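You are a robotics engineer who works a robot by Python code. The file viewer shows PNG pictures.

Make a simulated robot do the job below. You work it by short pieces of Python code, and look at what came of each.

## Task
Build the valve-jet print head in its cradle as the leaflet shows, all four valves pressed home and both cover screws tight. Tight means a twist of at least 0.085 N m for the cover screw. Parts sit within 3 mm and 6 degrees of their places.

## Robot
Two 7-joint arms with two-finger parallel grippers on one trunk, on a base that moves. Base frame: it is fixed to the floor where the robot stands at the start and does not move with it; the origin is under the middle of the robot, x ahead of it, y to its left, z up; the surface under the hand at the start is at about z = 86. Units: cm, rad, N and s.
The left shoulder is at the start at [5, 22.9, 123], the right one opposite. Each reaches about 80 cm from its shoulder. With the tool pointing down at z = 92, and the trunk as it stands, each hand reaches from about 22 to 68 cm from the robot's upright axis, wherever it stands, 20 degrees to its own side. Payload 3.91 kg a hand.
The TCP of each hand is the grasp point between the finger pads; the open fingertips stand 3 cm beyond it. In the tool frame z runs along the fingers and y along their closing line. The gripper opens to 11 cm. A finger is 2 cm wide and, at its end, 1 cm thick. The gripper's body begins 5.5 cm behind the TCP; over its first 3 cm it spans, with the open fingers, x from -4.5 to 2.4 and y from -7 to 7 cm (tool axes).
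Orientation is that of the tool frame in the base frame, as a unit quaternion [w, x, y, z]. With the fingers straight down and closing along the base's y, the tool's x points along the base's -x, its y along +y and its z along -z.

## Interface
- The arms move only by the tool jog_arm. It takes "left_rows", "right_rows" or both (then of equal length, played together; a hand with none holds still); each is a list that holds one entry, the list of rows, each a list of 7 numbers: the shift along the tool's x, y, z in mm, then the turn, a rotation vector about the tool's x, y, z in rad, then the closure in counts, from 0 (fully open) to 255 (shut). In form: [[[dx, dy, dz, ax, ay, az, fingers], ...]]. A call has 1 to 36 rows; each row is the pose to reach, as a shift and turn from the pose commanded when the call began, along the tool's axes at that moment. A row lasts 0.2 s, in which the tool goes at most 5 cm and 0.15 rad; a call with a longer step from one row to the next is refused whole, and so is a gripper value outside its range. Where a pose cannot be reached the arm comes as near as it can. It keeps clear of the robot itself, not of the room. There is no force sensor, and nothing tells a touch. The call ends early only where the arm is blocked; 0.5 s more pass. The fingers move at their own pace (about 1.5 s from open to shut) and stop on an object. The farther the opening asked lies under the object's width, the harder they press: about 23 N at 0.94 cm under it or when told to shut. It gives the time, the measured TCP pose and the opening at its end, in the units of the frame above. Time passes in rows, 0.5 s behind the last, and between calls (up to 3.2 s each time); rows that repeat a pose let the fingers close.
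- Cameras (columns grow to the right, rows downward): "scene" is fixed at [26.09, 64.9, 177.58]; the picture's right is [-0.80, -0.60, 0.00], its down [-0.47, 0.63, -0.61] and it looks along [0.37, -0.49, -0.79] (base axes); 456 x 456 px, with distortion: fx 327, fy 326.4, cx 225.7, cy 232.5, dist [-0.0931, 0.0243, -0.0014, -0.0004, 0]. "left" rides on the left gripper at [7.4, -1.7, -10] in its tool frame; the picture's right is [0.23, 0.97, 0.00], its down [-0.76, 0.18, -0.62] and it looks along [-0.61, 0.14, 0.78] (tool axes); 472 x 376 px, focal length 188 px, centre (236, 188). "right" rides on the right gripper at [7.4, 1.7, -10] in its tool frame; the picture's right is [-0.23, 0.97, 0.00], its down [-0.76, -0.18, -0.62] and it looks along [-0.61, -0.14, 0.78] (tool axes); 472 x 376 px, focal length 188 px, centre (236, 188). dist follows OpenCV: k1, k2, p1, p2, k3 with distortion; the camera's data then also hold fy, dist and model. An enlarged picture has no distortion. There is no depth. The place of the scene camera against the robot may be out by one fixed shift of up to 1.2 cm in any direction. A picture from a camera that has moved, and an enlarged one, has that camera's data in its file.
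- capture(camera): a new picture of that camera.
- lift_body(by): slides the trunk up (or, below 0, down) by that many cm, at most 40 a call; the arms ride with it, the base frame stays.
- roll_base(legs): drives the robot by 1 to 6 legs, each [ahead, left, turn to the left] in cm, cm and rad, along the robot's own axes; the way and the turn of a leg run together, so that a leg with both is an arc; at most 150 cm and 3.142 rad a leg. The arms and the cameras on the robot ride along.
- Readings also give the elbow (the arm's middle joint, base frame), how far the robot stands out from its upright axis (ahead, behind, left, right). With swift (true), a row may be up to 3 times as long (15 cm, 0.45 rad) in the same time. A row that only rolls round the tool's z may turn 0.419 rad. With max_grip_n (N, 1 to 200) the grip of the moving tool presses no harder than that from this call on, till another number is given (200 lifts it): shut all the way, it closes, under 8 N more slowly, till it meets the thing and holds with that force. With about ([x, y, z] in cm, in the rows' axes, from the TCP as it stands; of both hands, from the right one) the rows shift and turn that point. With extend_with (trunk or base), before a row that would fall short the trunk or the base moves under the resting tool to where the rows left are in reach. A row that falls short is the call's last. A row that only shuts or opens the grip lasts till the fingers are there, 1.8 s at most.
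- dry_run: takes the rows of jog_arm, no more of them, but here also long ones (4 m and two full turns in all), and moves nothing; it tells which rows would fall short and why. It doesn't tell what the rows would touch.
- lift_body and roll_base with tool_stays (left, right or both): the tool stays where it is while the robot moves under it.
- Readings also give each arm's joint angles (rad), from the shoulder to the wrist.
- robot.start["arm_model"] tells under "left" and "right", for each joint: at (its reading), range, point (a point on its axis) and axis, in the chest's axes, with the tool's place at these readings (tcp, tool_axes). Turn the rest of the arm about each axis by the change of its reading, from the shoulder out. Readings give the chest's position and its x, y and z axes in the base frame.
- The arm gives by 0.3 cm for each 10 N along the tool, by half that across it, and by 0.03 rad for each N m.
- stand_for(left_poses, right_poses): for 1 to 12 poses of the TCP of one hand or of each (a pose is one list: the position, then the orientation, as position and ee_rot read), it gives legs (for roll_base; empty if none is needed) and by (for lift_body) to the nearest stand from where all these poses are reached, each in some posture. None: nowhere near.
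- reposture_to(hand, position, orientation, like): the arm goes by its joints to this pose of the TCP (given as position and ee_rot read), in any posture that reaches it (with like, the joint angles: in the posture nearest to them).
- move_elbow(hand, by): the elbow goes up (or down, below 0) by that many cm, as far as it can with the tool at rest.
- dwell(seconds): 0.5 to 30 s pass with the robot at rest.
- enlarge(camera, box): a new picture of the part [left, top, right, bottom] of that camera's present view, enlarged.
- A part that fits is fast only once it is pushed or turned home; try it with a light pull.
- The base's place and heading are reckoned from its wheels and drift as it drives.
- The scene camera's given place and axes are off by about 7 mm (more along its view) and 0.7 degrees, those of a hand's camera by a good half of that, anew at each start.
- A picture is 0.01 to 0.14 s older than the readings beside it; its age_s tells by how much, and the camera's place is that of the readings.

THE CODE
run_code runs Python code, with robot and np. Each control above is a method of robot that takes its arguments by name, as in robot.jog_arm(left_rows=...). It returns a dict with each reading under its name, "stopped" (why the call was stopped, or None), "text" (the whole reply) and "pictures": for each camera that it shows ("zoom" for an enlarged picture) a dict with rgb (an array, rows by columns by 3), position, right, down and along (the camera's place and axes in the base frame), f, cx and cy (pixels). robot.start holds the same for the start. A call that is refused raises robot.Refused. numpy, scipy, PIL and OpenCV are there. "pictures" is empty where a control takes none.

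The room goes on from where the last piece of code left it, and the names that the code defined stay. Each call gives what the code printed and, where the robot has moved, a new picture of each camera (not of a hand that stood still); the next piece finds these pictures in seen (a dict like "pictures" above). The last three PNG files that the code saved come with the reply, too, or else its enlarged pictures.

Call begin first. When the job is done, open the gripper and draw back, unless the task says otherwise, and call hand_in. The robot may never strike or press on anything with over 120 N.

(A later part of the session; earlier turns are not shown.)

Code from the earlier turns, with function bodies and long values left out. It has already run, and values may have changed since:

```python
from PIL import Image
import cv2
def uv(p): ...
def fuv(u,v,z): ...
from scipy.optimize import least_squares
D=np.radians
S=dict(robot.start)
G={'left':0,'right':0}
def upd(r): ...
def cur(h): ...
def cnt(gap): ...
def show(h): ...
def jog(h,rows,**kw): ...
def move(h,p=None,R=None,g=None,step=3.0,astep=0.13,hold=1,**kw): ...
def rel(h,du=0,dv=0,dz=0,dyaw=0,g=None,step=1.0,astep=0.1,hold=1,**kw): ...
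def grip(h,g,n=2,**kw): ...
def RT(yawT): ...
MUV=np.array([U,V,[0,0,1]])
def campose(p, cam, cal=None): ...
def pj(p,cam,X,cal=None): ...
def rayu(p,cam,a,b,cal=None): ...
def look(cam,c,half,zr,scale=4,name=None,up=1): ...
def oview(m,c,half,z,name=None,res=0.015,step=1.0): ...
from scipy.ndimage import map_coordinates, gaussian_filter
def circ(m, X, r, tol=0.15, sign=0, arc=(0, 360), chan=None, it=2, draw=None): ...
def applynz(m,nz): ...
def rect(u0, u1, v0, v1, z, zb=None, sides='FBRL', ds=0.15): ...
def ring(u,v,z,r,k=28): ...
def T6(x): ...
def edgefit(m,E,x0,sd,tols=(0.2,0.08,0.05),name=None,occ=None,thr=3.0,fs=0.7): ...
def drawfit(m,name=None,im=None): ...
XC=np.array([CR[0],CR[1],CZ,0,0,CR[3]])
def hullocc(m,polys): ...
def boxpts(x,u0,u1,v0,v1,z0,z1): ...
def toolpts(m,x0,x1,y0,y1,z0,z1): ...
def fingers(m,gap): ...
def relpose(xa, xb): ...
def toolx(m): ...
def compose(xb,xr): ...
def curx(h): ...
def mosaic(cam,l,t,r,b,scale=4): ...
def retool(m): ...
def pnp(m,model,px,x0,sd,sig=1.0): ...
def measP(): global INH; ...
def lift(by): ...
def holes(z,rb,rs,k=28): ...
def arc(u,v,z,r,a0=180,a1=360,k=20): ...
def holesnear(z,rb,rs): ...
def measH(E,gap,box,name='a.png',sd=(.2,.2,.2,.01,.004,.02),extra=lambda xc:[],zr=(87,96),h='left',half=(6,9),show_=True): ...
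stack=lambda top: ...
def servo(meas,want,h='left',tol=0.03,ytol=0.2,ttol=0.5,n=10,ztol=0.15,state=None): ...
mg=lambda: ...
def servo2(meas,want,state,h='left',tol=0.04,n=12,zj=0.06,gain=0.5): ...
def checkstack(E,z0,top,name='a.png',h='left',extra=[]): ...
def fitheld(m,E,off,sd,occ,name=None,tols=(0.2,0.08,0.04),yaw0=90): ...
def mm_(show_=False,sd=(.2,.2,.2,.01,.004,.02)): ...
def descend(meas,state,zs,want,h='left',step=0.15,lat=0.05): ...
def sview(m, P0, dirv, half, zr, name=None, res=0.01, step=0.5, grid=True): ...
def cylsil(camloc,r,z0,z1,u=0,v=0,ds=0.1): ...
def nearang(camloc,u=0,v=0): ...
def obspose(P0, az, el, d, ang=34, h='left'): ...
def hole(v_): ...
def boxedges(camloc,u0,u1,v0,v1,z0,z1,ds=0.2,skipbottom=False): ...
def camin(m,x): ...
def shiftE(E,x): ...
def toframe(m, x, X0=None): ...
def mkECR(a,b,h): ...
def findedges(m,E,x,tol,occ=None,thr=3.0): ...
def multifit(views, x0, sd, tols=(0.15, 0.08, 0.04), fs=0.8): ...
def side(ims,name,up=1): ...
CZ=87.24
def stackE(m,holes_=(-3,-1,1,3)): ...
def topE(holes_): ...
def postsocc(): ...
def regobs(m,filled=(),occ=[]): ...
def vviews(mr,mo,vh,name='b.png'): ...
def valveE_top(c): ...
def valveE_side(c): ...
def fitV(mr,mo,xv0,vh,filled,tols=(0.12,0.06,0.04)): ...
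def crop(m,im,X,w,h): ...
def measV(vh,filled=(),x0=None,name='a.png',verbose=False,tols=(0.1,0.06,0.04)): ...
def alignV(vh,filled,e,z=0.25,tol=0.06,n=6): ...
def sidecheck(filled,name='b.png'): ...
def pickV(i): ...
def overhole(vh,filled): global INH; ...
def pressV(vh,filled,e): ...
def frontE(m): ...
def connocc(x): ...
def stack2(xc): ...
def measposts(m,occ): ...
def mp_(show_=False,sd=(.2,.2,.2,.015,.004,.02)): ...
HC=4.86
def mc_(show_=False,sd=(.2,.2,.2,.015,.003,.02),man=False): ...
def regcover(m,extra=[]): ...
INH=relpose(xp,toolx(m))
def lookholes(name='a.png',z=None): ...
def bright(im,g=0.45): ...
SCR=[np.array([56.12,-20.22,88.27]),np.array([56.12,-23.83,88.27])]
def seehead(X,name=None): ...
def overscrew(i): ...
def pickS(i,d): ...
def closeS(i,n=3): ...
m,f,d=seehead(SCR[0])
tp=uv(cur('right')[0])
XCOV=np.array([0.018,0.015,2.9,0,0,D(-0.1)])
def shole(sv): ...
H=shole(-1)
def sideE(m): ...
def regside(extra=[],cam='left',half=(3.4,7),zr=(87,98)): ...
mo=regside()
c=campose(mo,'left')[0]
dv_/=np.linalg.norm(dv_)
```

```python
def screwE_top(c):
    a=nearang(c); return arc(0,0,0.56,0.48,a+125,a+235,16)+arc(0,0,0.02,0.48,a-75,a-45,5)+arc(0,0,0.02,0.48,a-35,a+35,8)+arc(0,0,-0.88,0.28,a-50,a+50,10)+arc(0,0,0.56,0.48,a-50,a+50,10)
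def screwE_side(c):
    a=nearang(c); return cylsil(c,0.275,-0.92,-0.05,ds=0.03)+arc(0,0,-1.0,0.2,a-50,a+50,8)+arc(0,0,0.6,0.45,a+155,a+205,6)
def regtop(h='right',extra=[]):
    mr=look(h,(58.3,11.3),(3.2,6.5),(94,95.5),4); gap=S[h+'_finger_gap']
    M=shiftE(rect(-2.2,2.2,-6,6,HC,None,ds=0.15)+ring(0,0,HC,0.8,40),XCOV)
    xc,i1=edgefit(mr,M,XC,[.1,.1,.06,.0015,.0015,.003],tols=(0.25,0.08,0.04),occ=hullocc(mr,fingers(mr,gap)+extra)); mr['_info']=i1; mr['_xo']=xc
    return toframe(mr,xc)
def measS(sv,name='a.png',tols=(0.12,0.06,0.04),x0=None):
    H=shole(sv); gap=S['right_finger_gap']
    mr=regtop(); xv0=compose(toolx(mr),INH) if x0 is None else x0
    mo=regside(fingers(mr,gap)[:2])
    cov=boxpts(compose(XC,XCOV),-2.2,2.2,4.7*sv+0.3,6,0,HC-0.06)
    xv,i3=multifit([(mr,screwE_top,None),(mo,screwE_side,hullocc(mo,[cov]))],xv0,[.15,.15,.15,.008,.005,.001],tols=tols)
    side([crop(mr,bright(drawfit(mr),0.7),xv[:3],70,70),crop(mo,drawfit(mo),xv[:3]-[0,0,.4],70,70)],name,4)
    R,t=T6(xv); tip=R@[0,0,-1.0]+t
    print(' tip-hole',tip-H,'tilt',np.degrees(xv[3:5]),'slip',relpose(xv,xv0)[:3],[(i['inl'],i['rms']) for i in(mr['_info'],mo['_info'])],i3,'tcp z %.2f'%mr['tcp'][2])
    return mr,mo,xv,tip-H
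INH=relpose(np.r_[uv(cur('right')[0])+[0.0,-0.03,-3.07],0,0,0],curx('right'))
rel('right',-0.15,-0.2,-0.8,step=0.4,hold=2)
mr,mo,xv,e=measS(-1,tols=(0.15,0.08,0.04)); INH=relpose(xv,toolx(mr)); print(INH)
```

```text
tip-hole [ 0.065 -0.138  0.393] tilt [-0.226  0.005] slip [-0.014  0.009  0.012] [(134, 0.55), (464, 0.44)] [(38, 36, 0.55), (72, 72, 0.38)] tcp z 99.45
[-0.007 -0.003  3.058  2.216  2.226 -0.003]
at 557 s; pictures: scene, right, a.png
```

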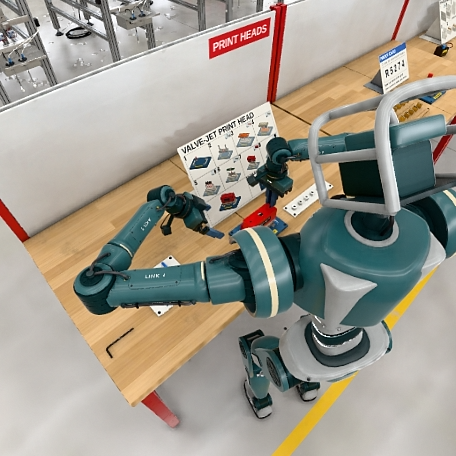

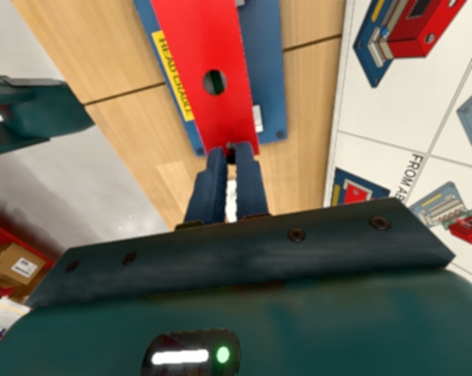

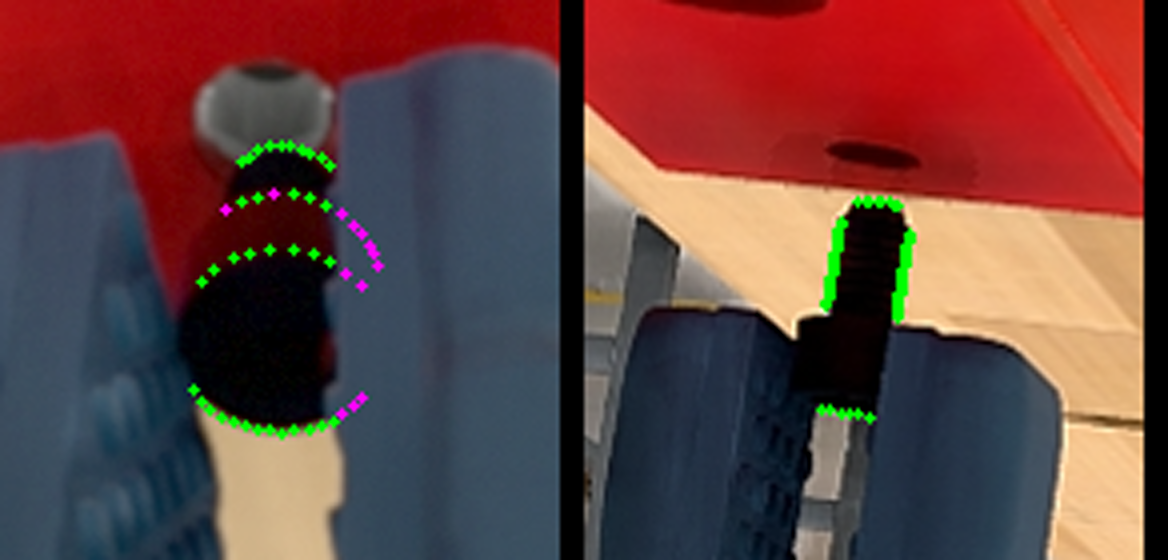

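```python
BOFF={-1:np.array([0,-0.03,0]),1:np.array([-0.03,-0.045,0])}
def alignS(sv,e,z=0.15,tol=0.06,n=6):
    for k in range(n):
        e2=e-BOFF[sv]; g=1 if np.linalg.norm(e2[:2])>0.12 else 0.7
        rel('right',-e2[0]*g,-e2[1]*g,z-e[2],step=0.3,hold=2); mr,mo,xv,e=measS(sv)
        if np.linalg.norm((e-BOFF[sv])[:2])<tol: break
    return mr,mo,xv,e
mr,mo,xv,e=alignS(-1,e)
if np.linalg.norm((e-BOFF[-1])[:2])<0.07:
    cmd=e[2]
    for dz in(0.35,0.2,0.2):
        rel('right',0,0,-dz,step=0.1,hold=2); cmd-=dz; print('cmd',round(cmd,2)); mr,mo,xv,e=measS(-1)
        if e[2]-cmd>0.15: break
```

```text
tip-hole [-0.002 -0.08   0.161] tilt [-0.393  0.15 ] slip [-0.003  0.     0.007] [(136, 0.52), (463, 0.42)] [(40, 36, 0.52), (72, 72, 0.4)] tcp z 99.21
cmd -0.19
 tip-hole [-0.003 -0.11  -0.18 ] tilt [-0.402  0.074] slip [-0.009 -0.022 -0.033] [(147, 0.55), (473, 0.45)] [(41, 35, 0.4), (64, 61, 0.35)] tcp z 98.91
cmd -0.39
 tip-hole [-0.016 -0.055 -0.512] tilt [-0.334  0.012] slip [-0.002 -0.03  -0.049] [(135, 0.51), (469, 0.46)] [(42, 25, 0.33), (36, 36, 0.3)] tcp z 98.60
cmd -0.59
 tip-hole [-0.    -0.069 -0.522] tilt [-0.492  0.009] slip [-0.008 -0.034 -0.056] [(142, 0.56), (452, 0.45)] [(42, 28, 0.49), (36, 34, 0.46)] tcp z 98.59
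at 562 s; pictures: scene, right, a.png
```

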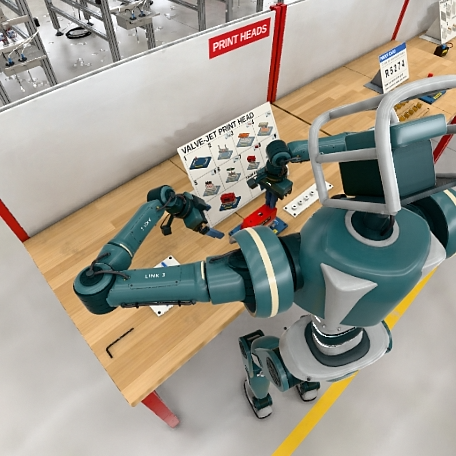

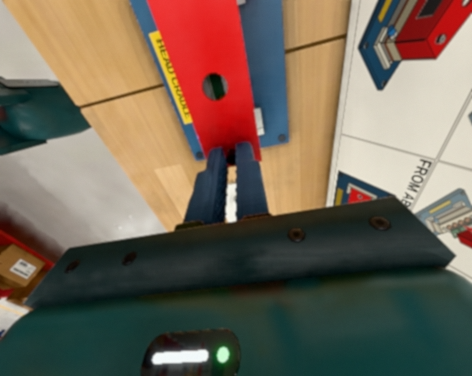

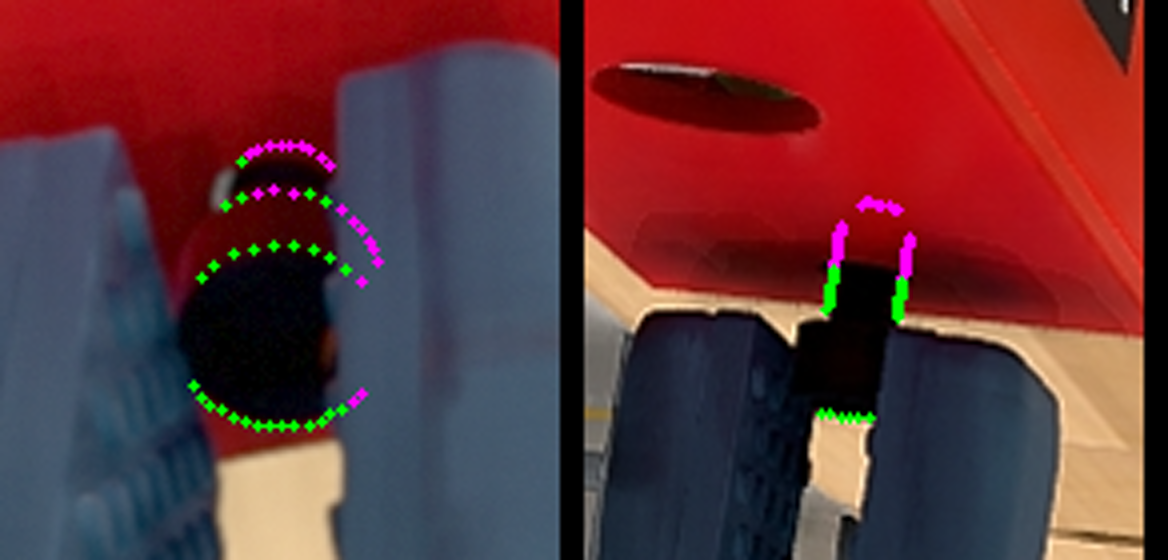

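```python
def roll(h,ang,rate=0.2,dz=0.0,hold=2,g=None,**kw):
    n=int(np.ceil(abs(ang)/rate)); assert n+hold<=36
    rows=[[0,0,dz*10*k/n,0,0,ang*k/n,G[h] if g is None else g] for k in range(1,n+1)]
    return jog(h,rows+[rows[-1]]*hold,**kw)
def sidez(sv,name='b.png',zr=(94.6,96.8),mo=None):
    H=shole(sv); mo=regside(fingers({'R':cur('right')[1],'tcp':uv(cur('right')[0])},S['right_finger_gap'])[:2]) if mo is None else mo
    c=campose(mo,'left')[0]; dv_=c[:2]-H[:2]; dv_/=np.linalg.norm(dv_)
    im=sview(mo,H,(-dv_[1],dv_[0]),1.5,zr,res=0.005,step=0.2)
    if name: Image.fromarray(im).save(name)
    return im
i0=sidez(-1,None)
roll('right',np.pi,rate=0.18); show('right')
i1=sidez(-1,None); side([i0,i1],'b.png')
```

```text
right t 565.8 uvz [58.187  6.572 98.49 ] yawT 90.08 zdir [ 0.    -0.006 -1.   ] gap 0.88 q [ 1.433  0.25  -1.511  1.7   -1.702  1.618  2.566] chest z 120.69
at 566 s; pictures: scene, right, b.png
```

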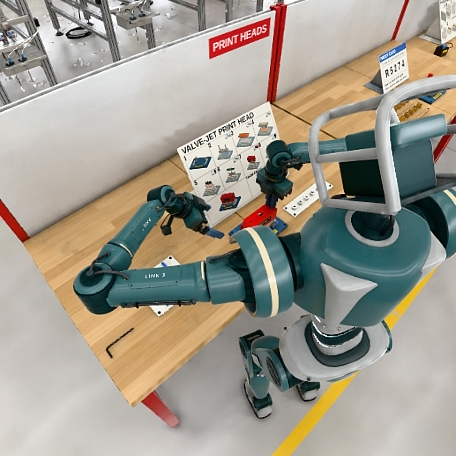

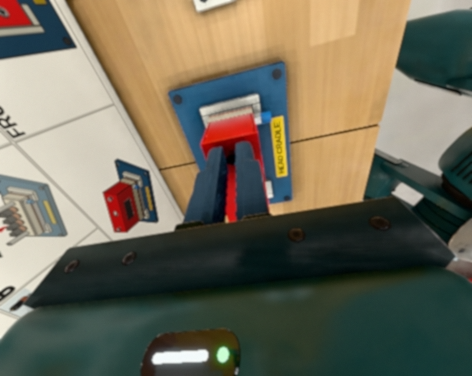

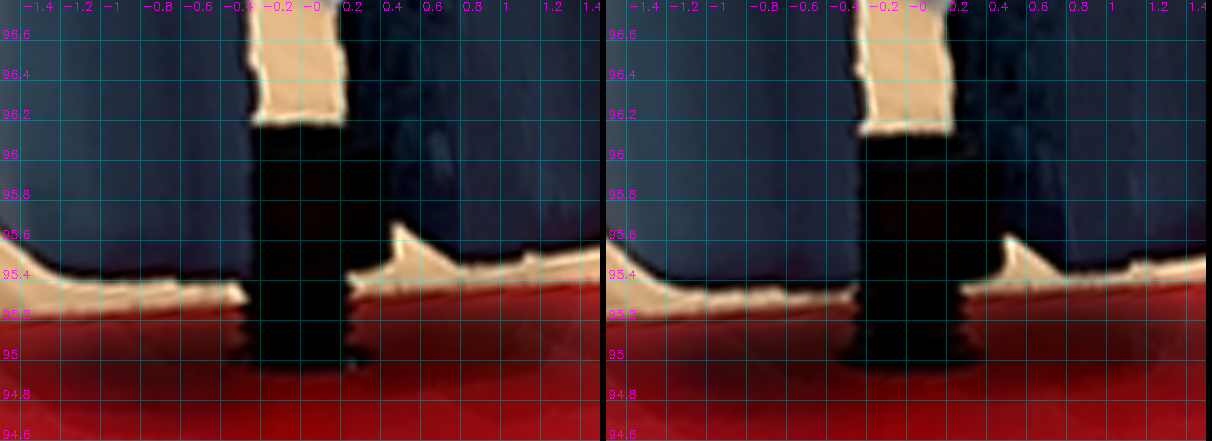

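```python
def j7(h): return S[h+'_joint angles'][6]
def headz(im,zr=(94.6,96.8),res=0.005):
    col=im[:,285:315].astype(float); g=np.median(col.max(-1),axis=1); g=gaussian_filter(np.minimum(g,np.minimum(np.roll(g,1),np.roll(g,-1))),2)
    dark=g<55; idx=[i for i in range(5,len(g)-60) if dark[i:i+50].mean()>0.85 and dark[i]]
    if not idx: return None
    i=idx[0]; lo=max(0,i-25); d=np.diff(g[lo:i+10]); return zr[1]-(lo+d.argmin()+0.5)*res
print(headz(i0),headz(i1))
OPEN=cnt(1.9)
def headoff(h='right',ztop=None):
    # head centre against the tool axis, fingers open
    tp=uv(cur(h)[0]); m=look(h,tp,1.2,(ztop-0.7,ztop+0.1),6); c=campose(m,h)[0]; a=np.degrees(np.arctan2(c[1]-tp[1],c[0]-tp[0]))
    Rt=MUV@m['R'].as_matrix(); ax=m['tcp']+Rt[:,2]*(m['tcp'][2]-ztop)
    f=circ(m,np.r_[ax[:2],ztop-0.03],0.48,0.2,sign=1,arc=(a+110,a+250)); return (None if f is None else f[0]-ax),f,m
def stroke(h,force=8,to=2.8,dz=0.1,rate=0.25):
    grip(h,OPEN,n=2); roll(h,-2.8-j7(h),rate=0.35,hold=1)
    grip(h,255,n=6,max_grip_n=force); g0=S[h+'_finger_gap']
    if dz: jog(h,[[0,0,dz*10,0,0,0,255]])
    roll(h,to-j7(h),rate=rate); return g0
grip('right',OPEN,n=2); rel('right',0,0,0.1,hold=2); show('right')
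d,f,m=headoff('right',96.04); print(d,f)
ims=[sidez(-1,None)]; print(headz(ims[0]))
for k in range(2):
    g0=stroke('right'); im=sidez(-1,None); ims.append(im); print('gap',g0,'head',headz(im)); show('right')
side(ims,'b.png')
```

```text
96.1925 96.1475
right t 567.3 uvz [58.344  6.599 98.61 ] yawT 90.08 zdir [ 0.    -0.006 -1.   ] gap 1.9 q [ 1.433  0.248 -1.513  1.7   -1.702  1.618  2.567] chest z 120.69
[ 0.006  0.032 -0.03 ] (array([58.293,  6.729, 96.01 ]), np.float64(0.4758499521863025), np.float64(1.0))
96.1425
gap 0.92 head 96.0625
right t 579.1 uvz [58.226  6.518 98.51 ] yawT 77.06 zdir [-0.001 -0.001 -1.   ] gap 0.92 q [ 1.398  0.25  -1.485  1.7   -1.731  1.634  2.786] chest z 120.92
gap 0.9 head 95.97749999999999
right t 591.1 uvz [58.274  6.475 98.29 ] yawT 77.15 zdir [-0.    -0.006 -1.   ] gap 0.9 q [ 1.419  0.25  -1.491  1.703 -1.716  1.637  2.793] chest z 120.34
at 591 s; pictures: scene, right, b.png
```

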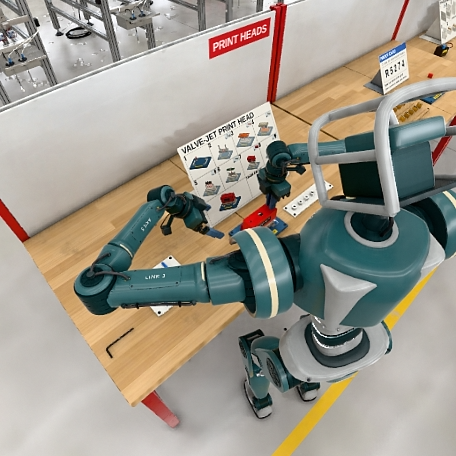

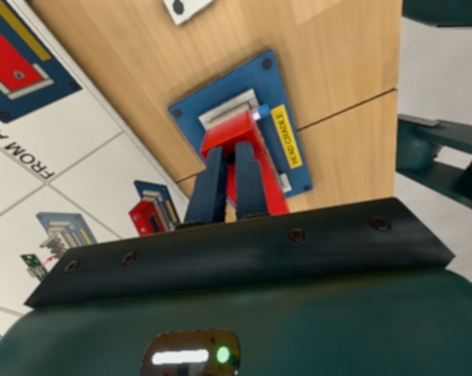

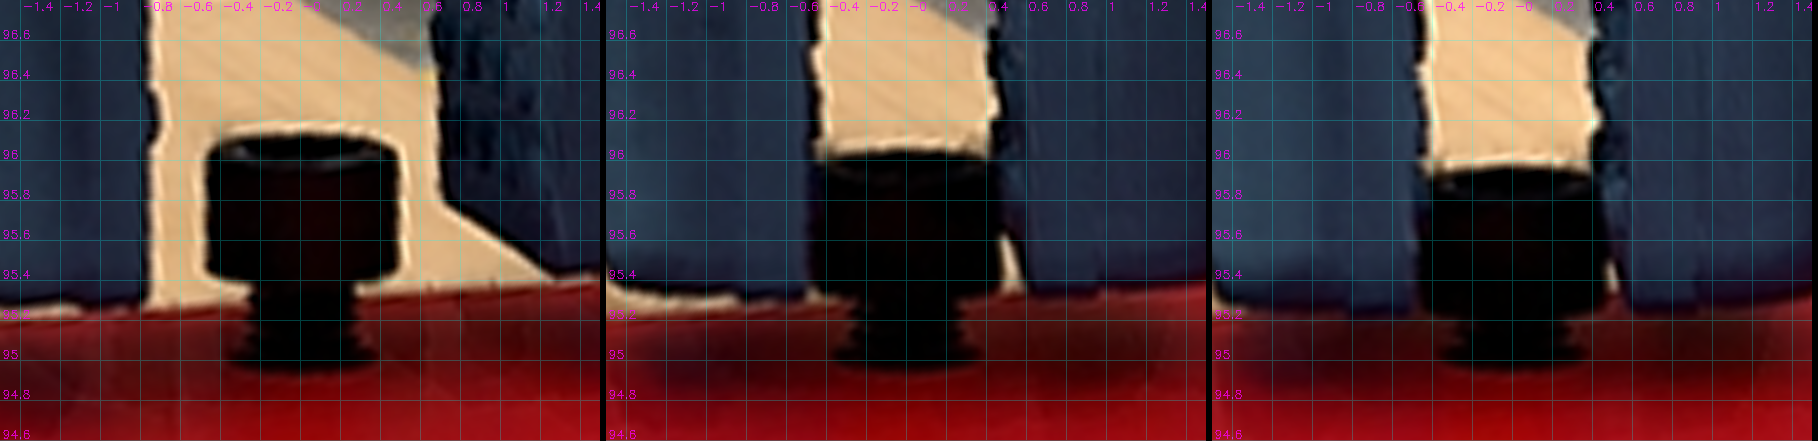

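```python
ims=[]
for k in range(2):
    g0=stroke('right'); im=sidez(-1,None); ims.append(im); print('gap',g0,'head',headz(im)); show('right')
grip('right',OPEN,n=2); rel('right',0,0,4.5,step=1.2)
roll('right',-0.57-j7('right'),rate=0.3); show('right')
ims.append(sidez(-1,None)); side(ims,'b.png')
move('right',fuv(56,-10,103),RT(-90),g=cnt(2.6))
X=SCR[1]; move('right',fuv(X[0],X[1],95),RT(-90)); move('right',fuv(X[0],X[1],92.2),RT(-90),step=1.2,hold=2); show('right')
m,f,d=seehead(X,'a.png')
```

```text
gap 0.9 head 95.8775
right t 603.4 uvz [58.24   6.612 98.15 ] yawT 77.31 zdir [-0.006  0.    -1.   ] gap 0.89 q [ 1.408  0.25  -1.489  1.698 -1.719  1.635  2.782] chest z 120.38
gap 0.96 head 95.7975
right t 615.3 uvz [58.369  6.573 98.12 ] yawT 76.80 zdir [-0.002 -0.01  -1.   ] gap 0.96 q [ 1.395  0.244 -1.477  1.698 -1.737  1.653  2.794] chest z 120.4
right t 620.3 uvz [ 58.237   6.459 102.76 ] yawT -90.08 zdir [ 0.004 -0.001 -1.   ] gap 1.91 q [ 1.518  0.253 -1.473  1.712 -1.614  1.66  -0.564] chest z 120.4
right t 625.3 uvz [ 56.24  -23.805  92.28 ] yawT -89.92 zdir [ 0.004  0.002 -1.   ] gap 2.63 q [ 1.33   0.805 -1.511  1.442 -1.721  1.431 -1.375] chest z 120.95
head (array([ 56.11 , -23.857,  88.24 ]), np.float64(0.4819401419701363), np.float64(1.0)) d [-0.104 -0.105 -4.05 ]
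at 625 s; pictures: scene, right, b.png, a.png
```

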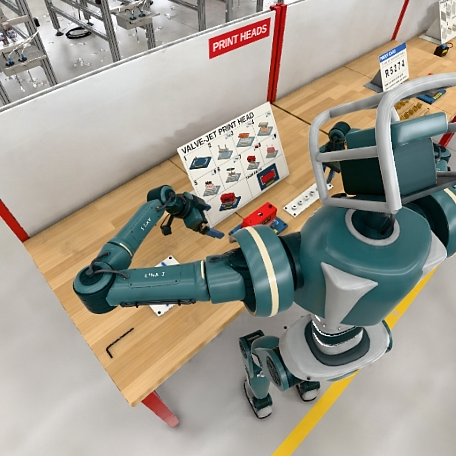

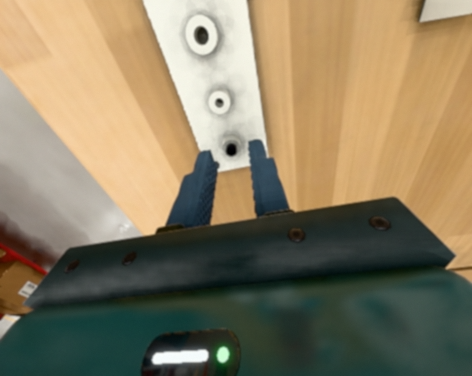

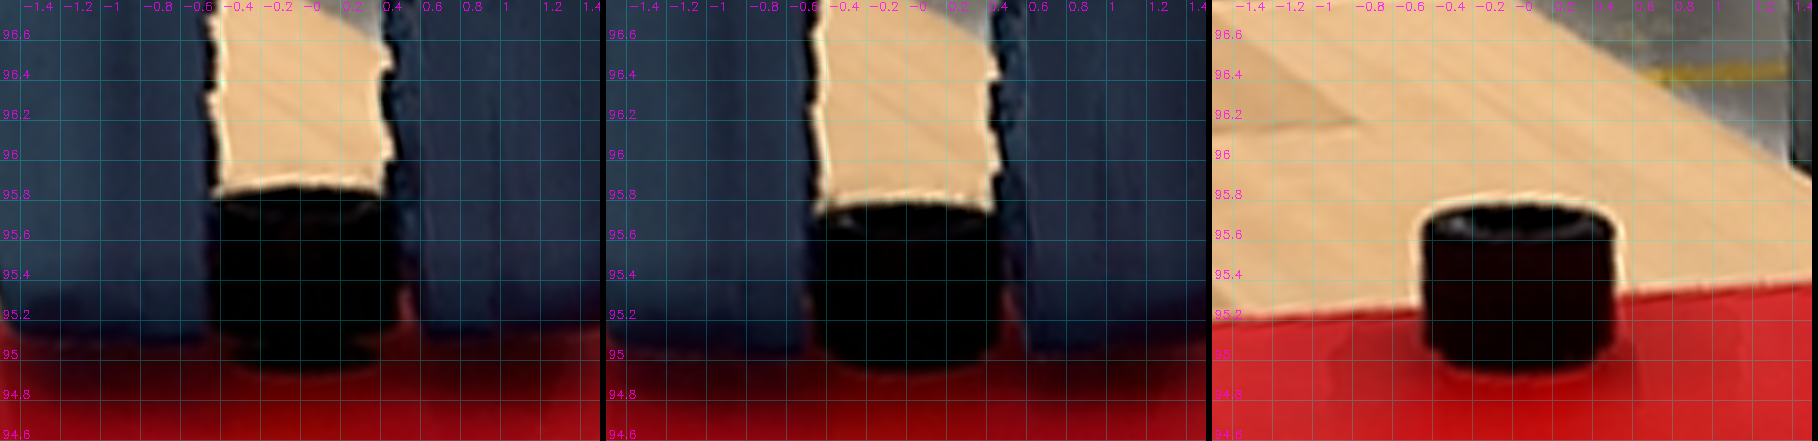

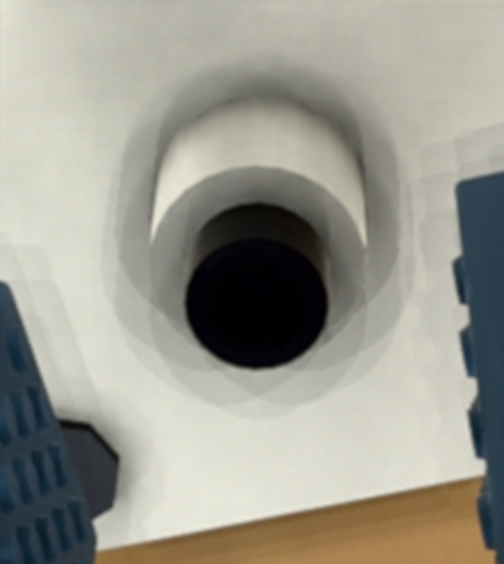

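```python
X=SCR[1]
rel('right',d[0],d[1],d[2]+2.48,step=0.6,hold=2); m,f,d=seehead(X)
if abs(d[0])>0.07 or abs(d[1])>0.08 or abs(d[2]+2.48)>0.08:
    rel('right',d[0]*0.8,d[1]*0.8,(d[2]+2.48)*0.7,hold=2); m,f,d=seehead(X)
ok=closeS(1)
if ok:
    H=shole(1)
    move('right',fuv(H[0],H[1],103.5),RT(-90)); move('right',fuv(H[0],H[1],100.5),RT(-90),step=1.2); move('right',fuv(H[0],H[1],99.6),RT(-90),step=0.6,hold=2); show('right')
    mr,mo,xv,e=measS(1,tols=(0.18,0.08,0.04)); INH=relpose(xv,toolx(mr)); print(INH)
```

```text
head (array([ 56.097, -23.88 ,  88.24 ]), np.float64(0.48216647062892626), np.float64(1.0)) d [ 0.048  0.026 -2.436]
gap 1.49
head (array([ 56.093, -23.943,  88.24 ]), np.float64(0.4826331514592169), np.float64(1.0)) d [ 0.06  -0.07  -2.557]
gap 0.92
gap 0.89
right t 637.6 uvz [ 56.008 -23.754 103.56 ] yawT -89.92 zdir [ 0.004  0.005 -1.   ] gap 0.89 q [ 1.506  0.831 -1.421  1.499 -1.62   1.663 -1.356] chest z 120.95
right t 644.0 uvz [58.285 16.009 99.63 ] yawT -89.92 zdir [ 0.002 -0.007 -1.   ] gap 0.89 q [ 1.477 -0.009 -1.538  1.597 -1.669  1.613 -0.415] chest z 120.73
 tip-hole [-0.126 -0.051  0.662] tilt [-0.518 -0.118] slip [-0.012  0.017  0.023] [(57, 0.25), (400, 0.39)] [(41, 35, 0.46), (71, 70, 0.32)] tcp z 99.70
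[ 0.01  -0.015  3.036  2.215  2.225  0.002]
at 644 s; pictures: scene, right, a.png
```

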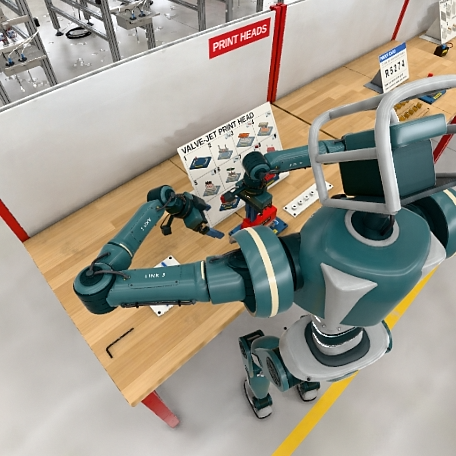

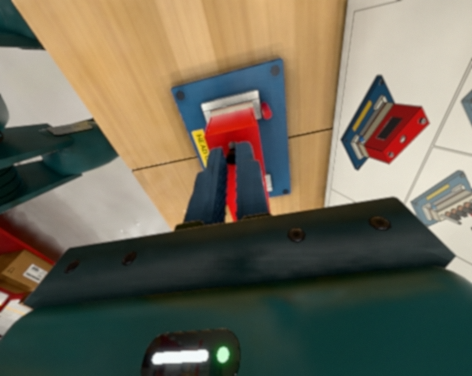

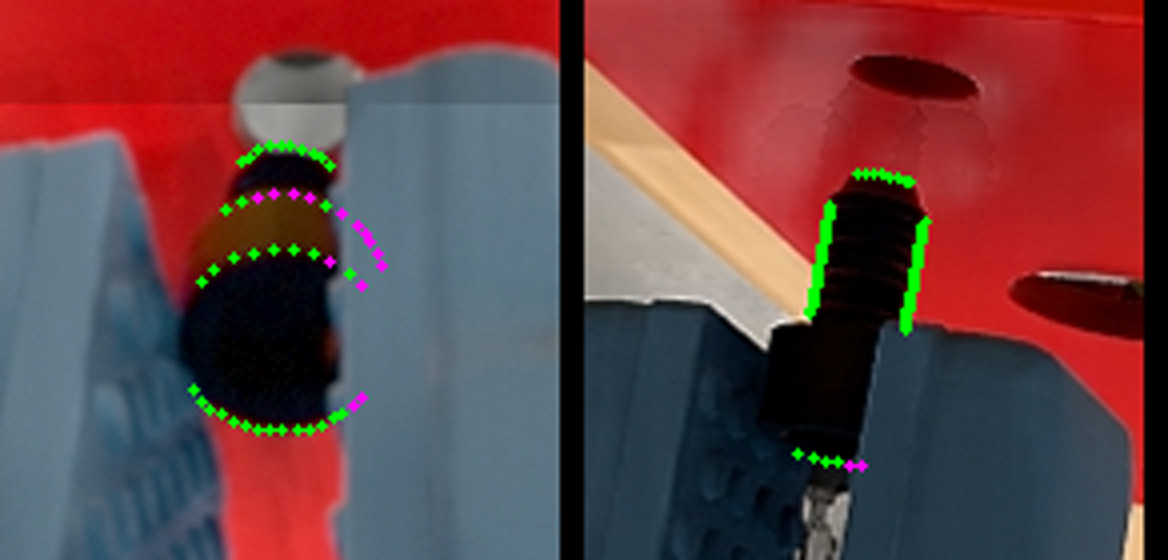

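```python
def sviews(mr,mo,sv,name='b.png'):
    H=shole(sv); a=sidez(sv,None,zr=(94.6,97.2),mo=mo)
    b=oview(mr,H,(1.3,1.5),H[2],res=0.005,step=0.5).copy(); cv2.circle(b,(300,260),int(0.37/0.005),(0,255,0),1); side([a,b],name)
sviews(mr,mo,1,'c.png')
mr,mo,xv,e=alignS(1,e)
sviews(mr,mo,1)
```

```text
tip-hole [-0.126  0.067  0.145] tilt [-0.721 -0.006] slip [0.021 0.006 0.026] [(48, 0.38), (390, 0.36)] [(40, 31, 0.49), (69, 68, 0.3)] tcp z 99.15
 tip-hole [ 0.059 -0.063  0.125] tilt [-0.626  0.117] slip [-0.01  -0.004 -0.008] [(48, 0.42), (385, 0.37)] [(43, 33, 0.55), (69, 69, 0.25)] tcp z 99.17
 tip-hole [-0.003 -0.151  0.129] tilt [-0.621  0.093] slip [-0.007 -0.01  -0.018] [(47, 0.36), (385, 0.35)] [(42, 35, 0.51), (69, 69, 0.25)] tcp z 99.18
 tip-hole [-0.079 -0.074  0.128] tilt [-0.697  0.051] slip [-0.002 -0.005 -0.006] [(44, 0.38), (389, 0.35)] [(40, 34, 0.45), (69, 69, 0.27)] tcp z 99.17
at 647 s; pictures: scene, right, c.png, a.png, b.png
```

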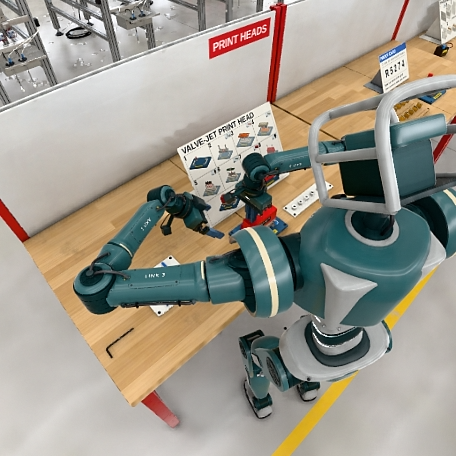

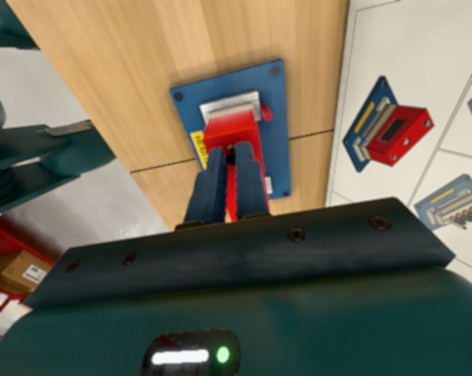

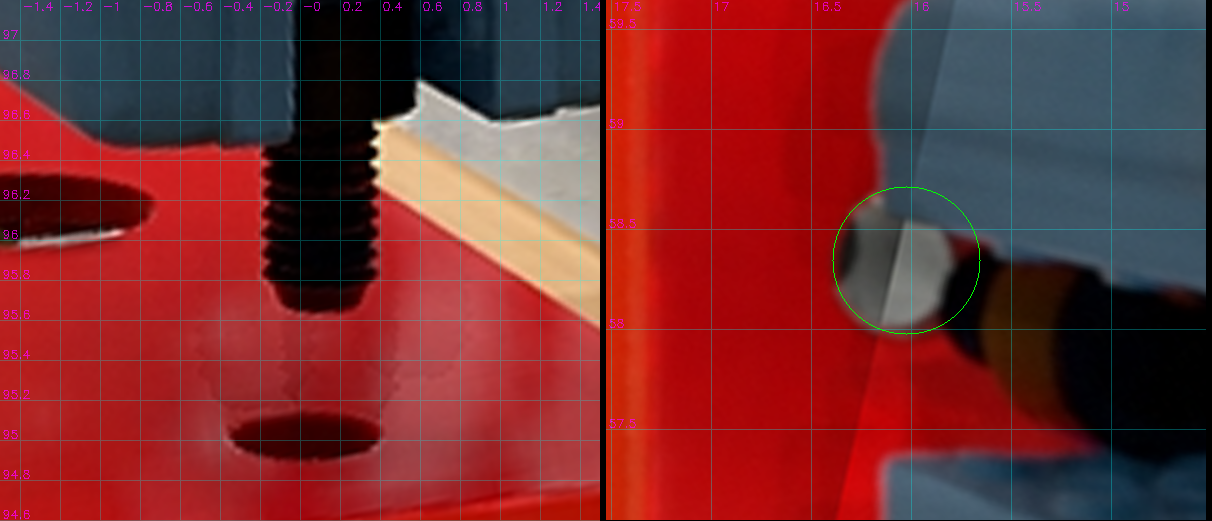

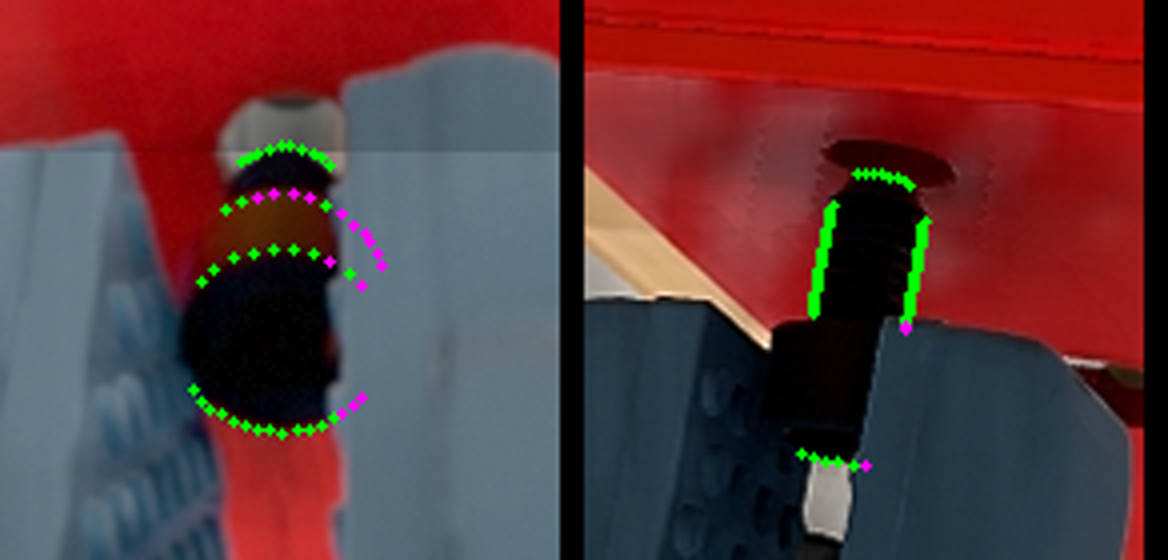

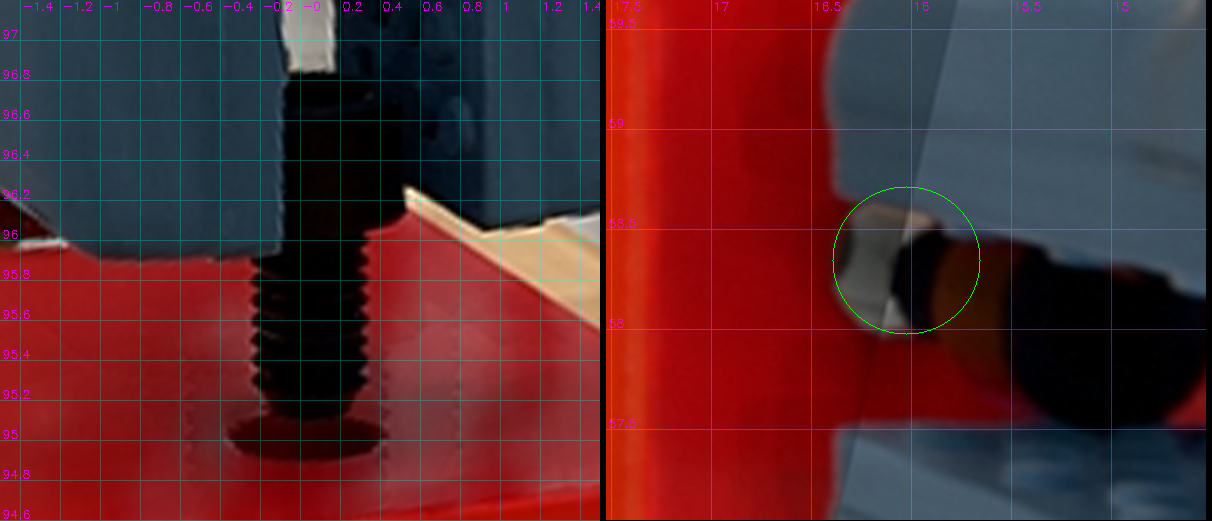

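```python
BOFF[1]=np.array([-0.025,0.0,0])
mr,mo,xv,e=alignS(1,e,tol=0.05)
if np.linalg.norm((e-BOFF[1])[:2])<0.06:
    cmd=e[2]
    for dz in(0.35,0.2,0.2):
        rel('right',0,0,-dz,step=0.1,hold=2); cmd-=dz; print('cmd',round(cmd,2)); mr,mo,xv,e=measS(1)
        if e[2]-cmd>0.15: break
```

```text
tip-hole [-0.013  0.015  0.234] tilt [-0.66   0.157] slip [-0.004  0.003  0.004] [(48, 0.4), (387, 0.37)] [(41, 35, 0.57), (69, 69, 0.29)] tcp z 99.27
cmd -0.12
 tip-hole [-0.059  0.022 -0.241] tilt [-0.788  0.019] slip [ 0.014 -0.003  0.009] [(42, 0.4), (377, 0.35)] [(41, 34, 0.42), (59, 53, 0.28)] tcp z 98.79
cmd -0.32
 tip-hole [-0.05   0.014 -0.376] tilt [-0.677 -0.032] slip [ 0.012 -0.012 -0.012] [(47, 0.39), (375, 0.36)] [(41, 37, 0.49), (50, 45, 0.34)] tcp z 98.67
cmd -0.52
 tip-hole [-0.059  0.003 -0.513] tilt [-0.774  0.008] slip [ 0.005 -0.021 -0.026] [(46, 0.38), (417, 0.56)] [(41, 30, 0.53), (36, 33, 0.36)] tcp z 98.55
at 652 s; pictures: scene, right, a.png
```

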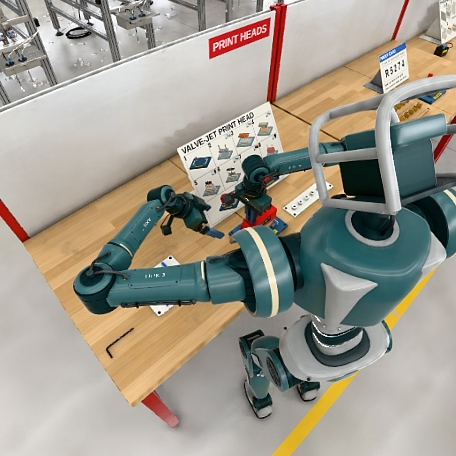

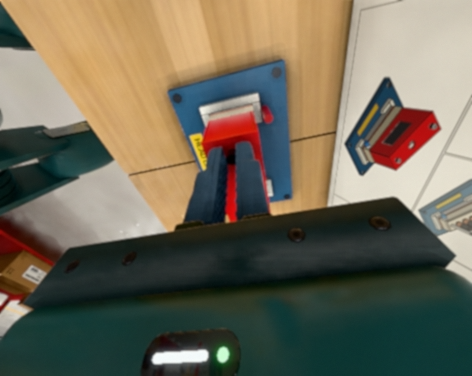

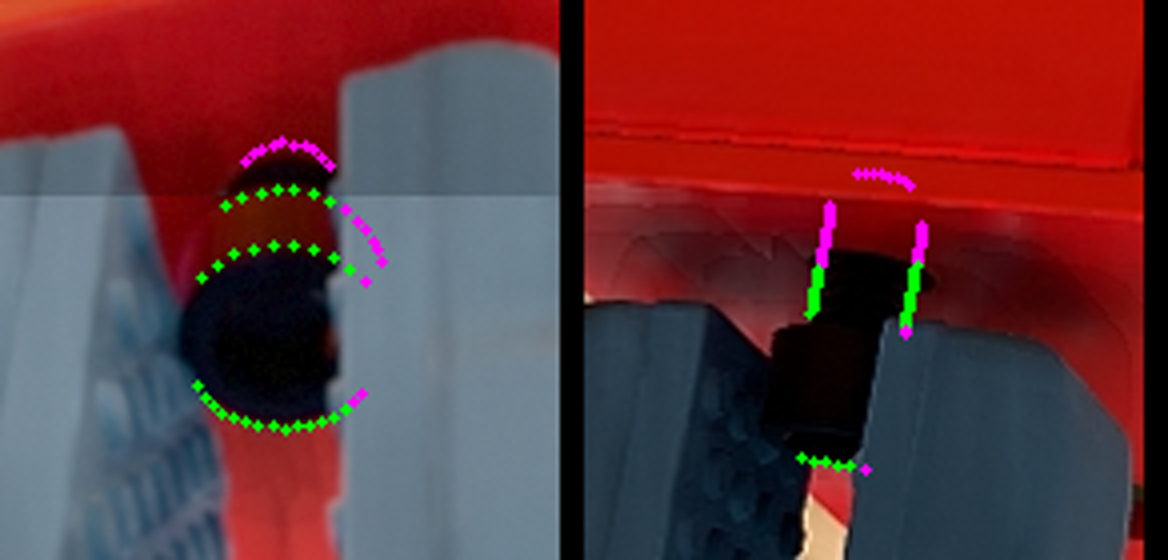

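```python
jog('right',[[0,0,1.2,0,0,0,255]]*2)
i0=sidez(1,None)
roll('right',2.8-j7('right'),rate=0.18); show('right')
i1=sidez(1,None); print(headz(i0),headz(i1)); side([i0,i1],'b.png')
```

```text
right t 656.2 uvz [58.348 16.    98.46 ] yawT 85.36 zdir [ 0.002 -0.004 -1.   ] gap 0.89 q [ 1.332 -0.017 -1.431  1.592 -1.812  1.719  2.779] chest z 120.73
96.2175 96.1625
at 656 s; pictures: scene, right, b.png
```

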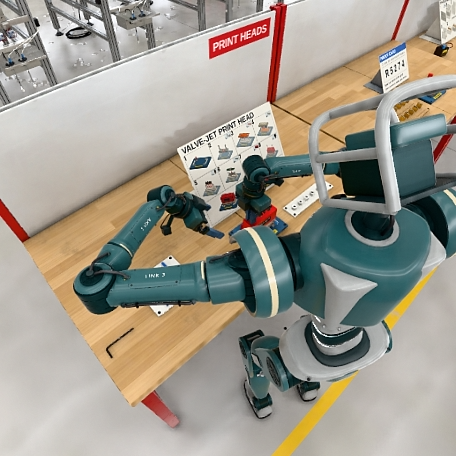

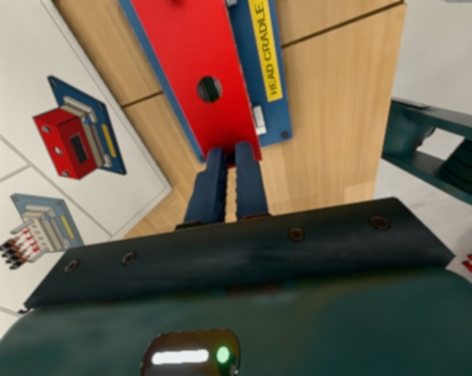

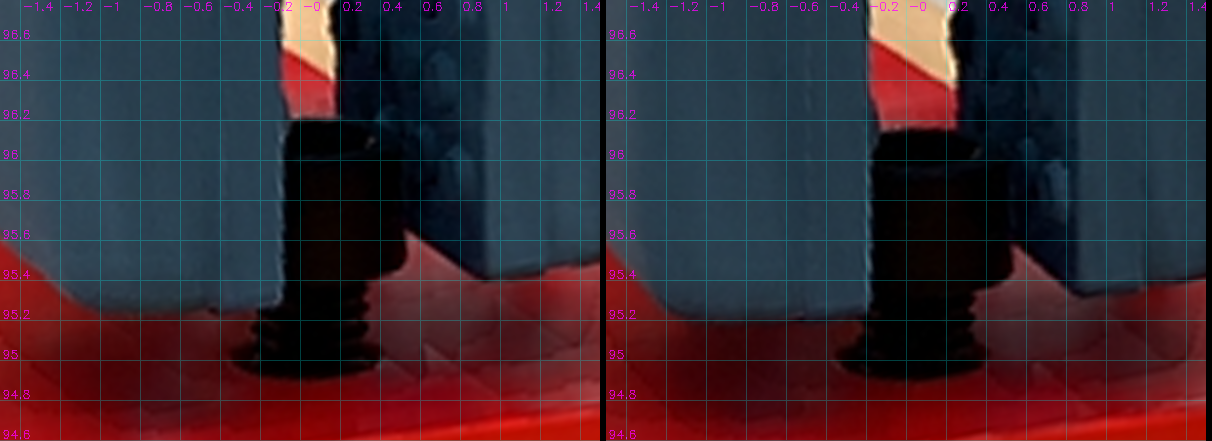

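```python
grip('right',OPEN,n=2); rel('right',0,0,0.17,hold=2); show('right')
d,f,m=headoff('right',96.04); print(d,f)
if np.linalg.norm(d[:2])>0.08:
    rel('right',d[0]*.8,d[1]*.8,0,hold=2); d,f,m=headoff('right',96.04); print(d,f)
ims=[]
for k in range(4):
    g0=stroke('right'); im=sidez(1,None); ims.append(im[:,100:500]); print('gap',g0,'head',headz(im)); show('right')
side(ims,'b.png')
```

```text
right t 657.7 uvz [58.312 16.034 98.43 ] yawT 85.84 zdir [ 0.002 -0.004 -1.   ] gap 1.92 q [ 1.332 -0.017 -1.431  1.593 -1.812  1.717  2.773] chest z 120.73
[ 0.016 -0.031 -0.03 ] (array([58.332, 16.07 , 96.01 ]), np.float64(0.4704790729531715), np.float64(1.0))
gap 0.9 head 96.0825
right t 669.4 uvz [58.324 16.077 98.33 ] yawT 85.52 zdir [ 0.    -0.003 -1.   ] gap 0.91 q [ 1.328 -0.017 -1.435  1.59  -1.815  1.714  2.775] chest z 120.79
gap 0.91 head 95.9975
right t 682.4 uvz [58.434 15.913 98.32 ] yawT 85.93 zdir [ 0.002 -0.007 -1.   ] gap 0.92 q [ 1.34  -0.017 -1.438  1.59  -1.803  1.716  2.77 ] chest z 120.43
gap 0.93 head 95.9175
right t 695.1 uvz [58.274 15.957 98.27 ] yawT 85.93 zdir [-0.004 -0.004 -1.   ] gap 0.93 q [ 1.337 -0.016 -1.447  1.588 -1.803  1.705  2.768] chest z 120.63
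gap 0.91 head 95.82249999999999
right t 707.6 uvz [58.362 16.155 98.15 ] yawT 85.84 zdir [ 0.003 -0.006 -1.   ] gap 0.91 q [ 1.337 -0.017 -1.442  1.59  -1.806  1.709  2.772] chest z 120.55
at 708 s; pictures: scene, right, b.png
```

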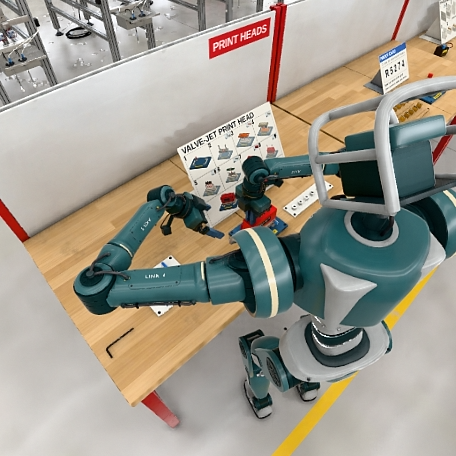

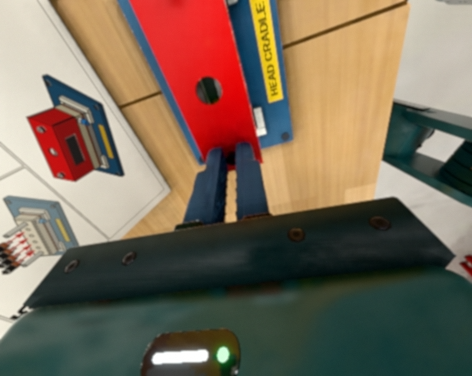

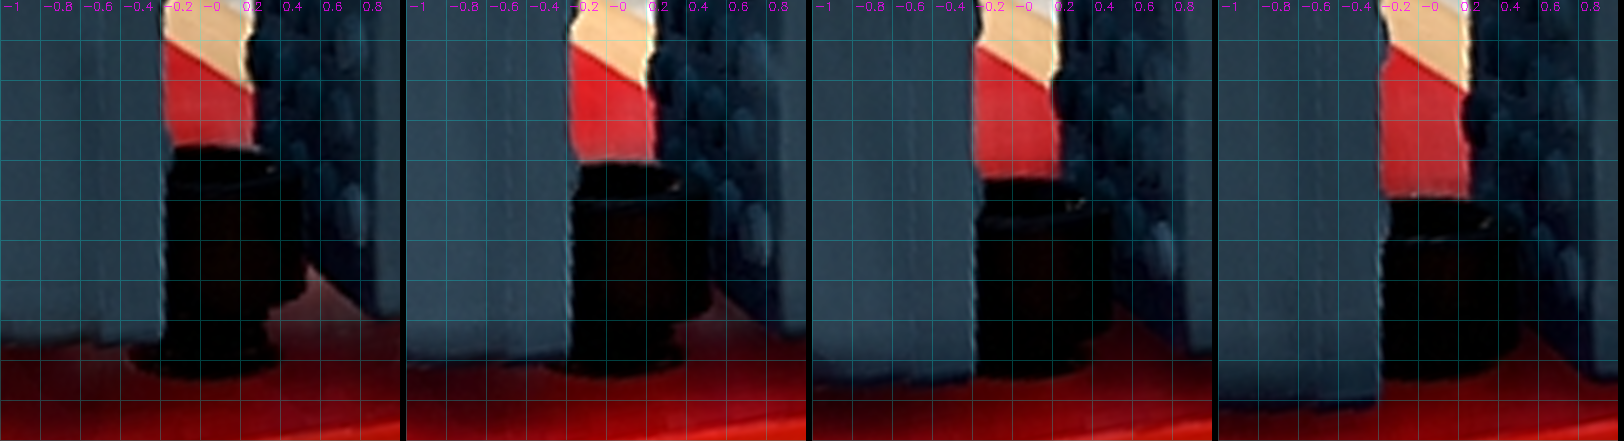

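```python
def snap(h): return mosaic(h,10,0,462,200,4)
def prep(m):
    g=cv2.cvtColor(m['rgb'],cv2.COLOR_RGB2GRAY).astype(np.float32); g=np.log(g+12)
    g=cv2.GaussianBlur(g,(0,0),1.2)-cv2.GaussianBlur(g,(0,0),7); return np.clip(128+g*220,0,255).astype(np.uint8)
def camdelta(A,B,name=None):
    h=A['cam']; a,b=prep(A),prep(B); pts=cv2.goodFeaturesToTrack(a,900,0.01,12,blockSize=9).reshape(-1,2)
    occ=hullocc(A,fingers(A,2.6)+[toolpts(A,-4.5,2.4,-7.5,7.5,-9,-5.3),boxpts(XC,-2.5,2.5,-6.3,6.3,0,8.6),boxpts(XC,-4.2,-2.2,-5.8,-4.1,1.5,3),toolpts(A,-1.6,1.6,-3.2,3.2,-5,3.6)])
    pts=pts[~occ(pts)]; X=[];keep=[]
    for i,p_ in enumerate(pts):
        o,d=rayu(A,h,p_[0]+.5,p_[1]+.5)
        if d[2]>-0.1: continue
        P_=o+d*(CZ-o[2])/d[2]
        if not(abs(P_[0]-XC[0])<6 and abs(P_[1]-XC[1])<9):
            P_=o+d*(86.04-o[2])/d[2]
            if P_[0]>70.7 and -20<P_[1]<23: n=np.array([np.cos(D(27)),0,-np.sin(D(27))]); P_=o+d*((np.array([70.7,0,86])-o)@n)/(d@n)
            elif P_[0]<42.5: continue
        X.append(P_); keep.append(i)
    pts=pts[keep].astype(np.float32); X=np.array(X)
    q_,st,er=cv2.calcOpticalFlowPyrLK(a,b,pts.reshape(-1,1,2),None,winSize=(31,31),maxLevel=3,criteria=(3,50,0.001)); q_=q_.reshape(-1,2); ok=st.ravel()>0
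    pts,q_,X=pts[ok],q_[ok],X[ok]
    def f(nz): return (pj(applynz(A,nz),h,X)-.5-q_).ravel()
    s=least_squares(f,np.zeros(6),loss='soft_l1',f_scale=0.3,x_scale=[.05]*3+[.002]*3); s=least_squares(f,s.x,loss='cauchy',f_scale=0.15,x_scale=[.05]*3+[.002]*3)
    r=np.linalg.norm(s.fun.reshape(-1,2),axis=1); inl=r<0.4
    if name:
        im=A['rgb'].copy()
        for p_,g_ in zip(pts,inl): cv2.circle(im,(int(p_[0]),int(p_[1])),3,(0,255,0) if g_ else (255,0,255),-1)
        Image.fromarray(cv2.resize(im,None,fx=.6,fy=.6,interpolation=cv2.INTER_AREA)).save(name)
    print('  shift mm',s.x[:3]*10,'turn mrad',s.x[3:]*1000,'inl %d/%d rms %.2f'%(inl.sum(),len(r),np.sqrt(np.mean(r[inl]**2))),'=> twist %.3f N m'%(-s.x[5]/0.03))
    return s.x
A=snap('right'); grip('right',OPEN,n=3); B=snap('right'); camdelta(A,B,'a.png')
C_=snap('right'); camdelta(B,C_)
upd(robot.dwell(seconds=2)); C_=snap('right'); camdelta(B,C_)
```

```text
shift mm [-0.009  0.041  0.019] turn mrad [-0.099  0.066  1.452] inl 113/120 rms 0.06 => twist -0.048 N m
  shift mm [-0.008 -0.003 -0.003] turn mrad [ 0.033 -0.057  0.002] inl 124/126 rms 0.06 => twist -0.000 N m
  shift mm [-0.012 -0.022 -0.028] turn mrad [ 0.01  -0.01   0.002] inl 123/126 rms 0.06 => twist -0.000 N m
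at 711 s; pictures: scene, right, a.png
```

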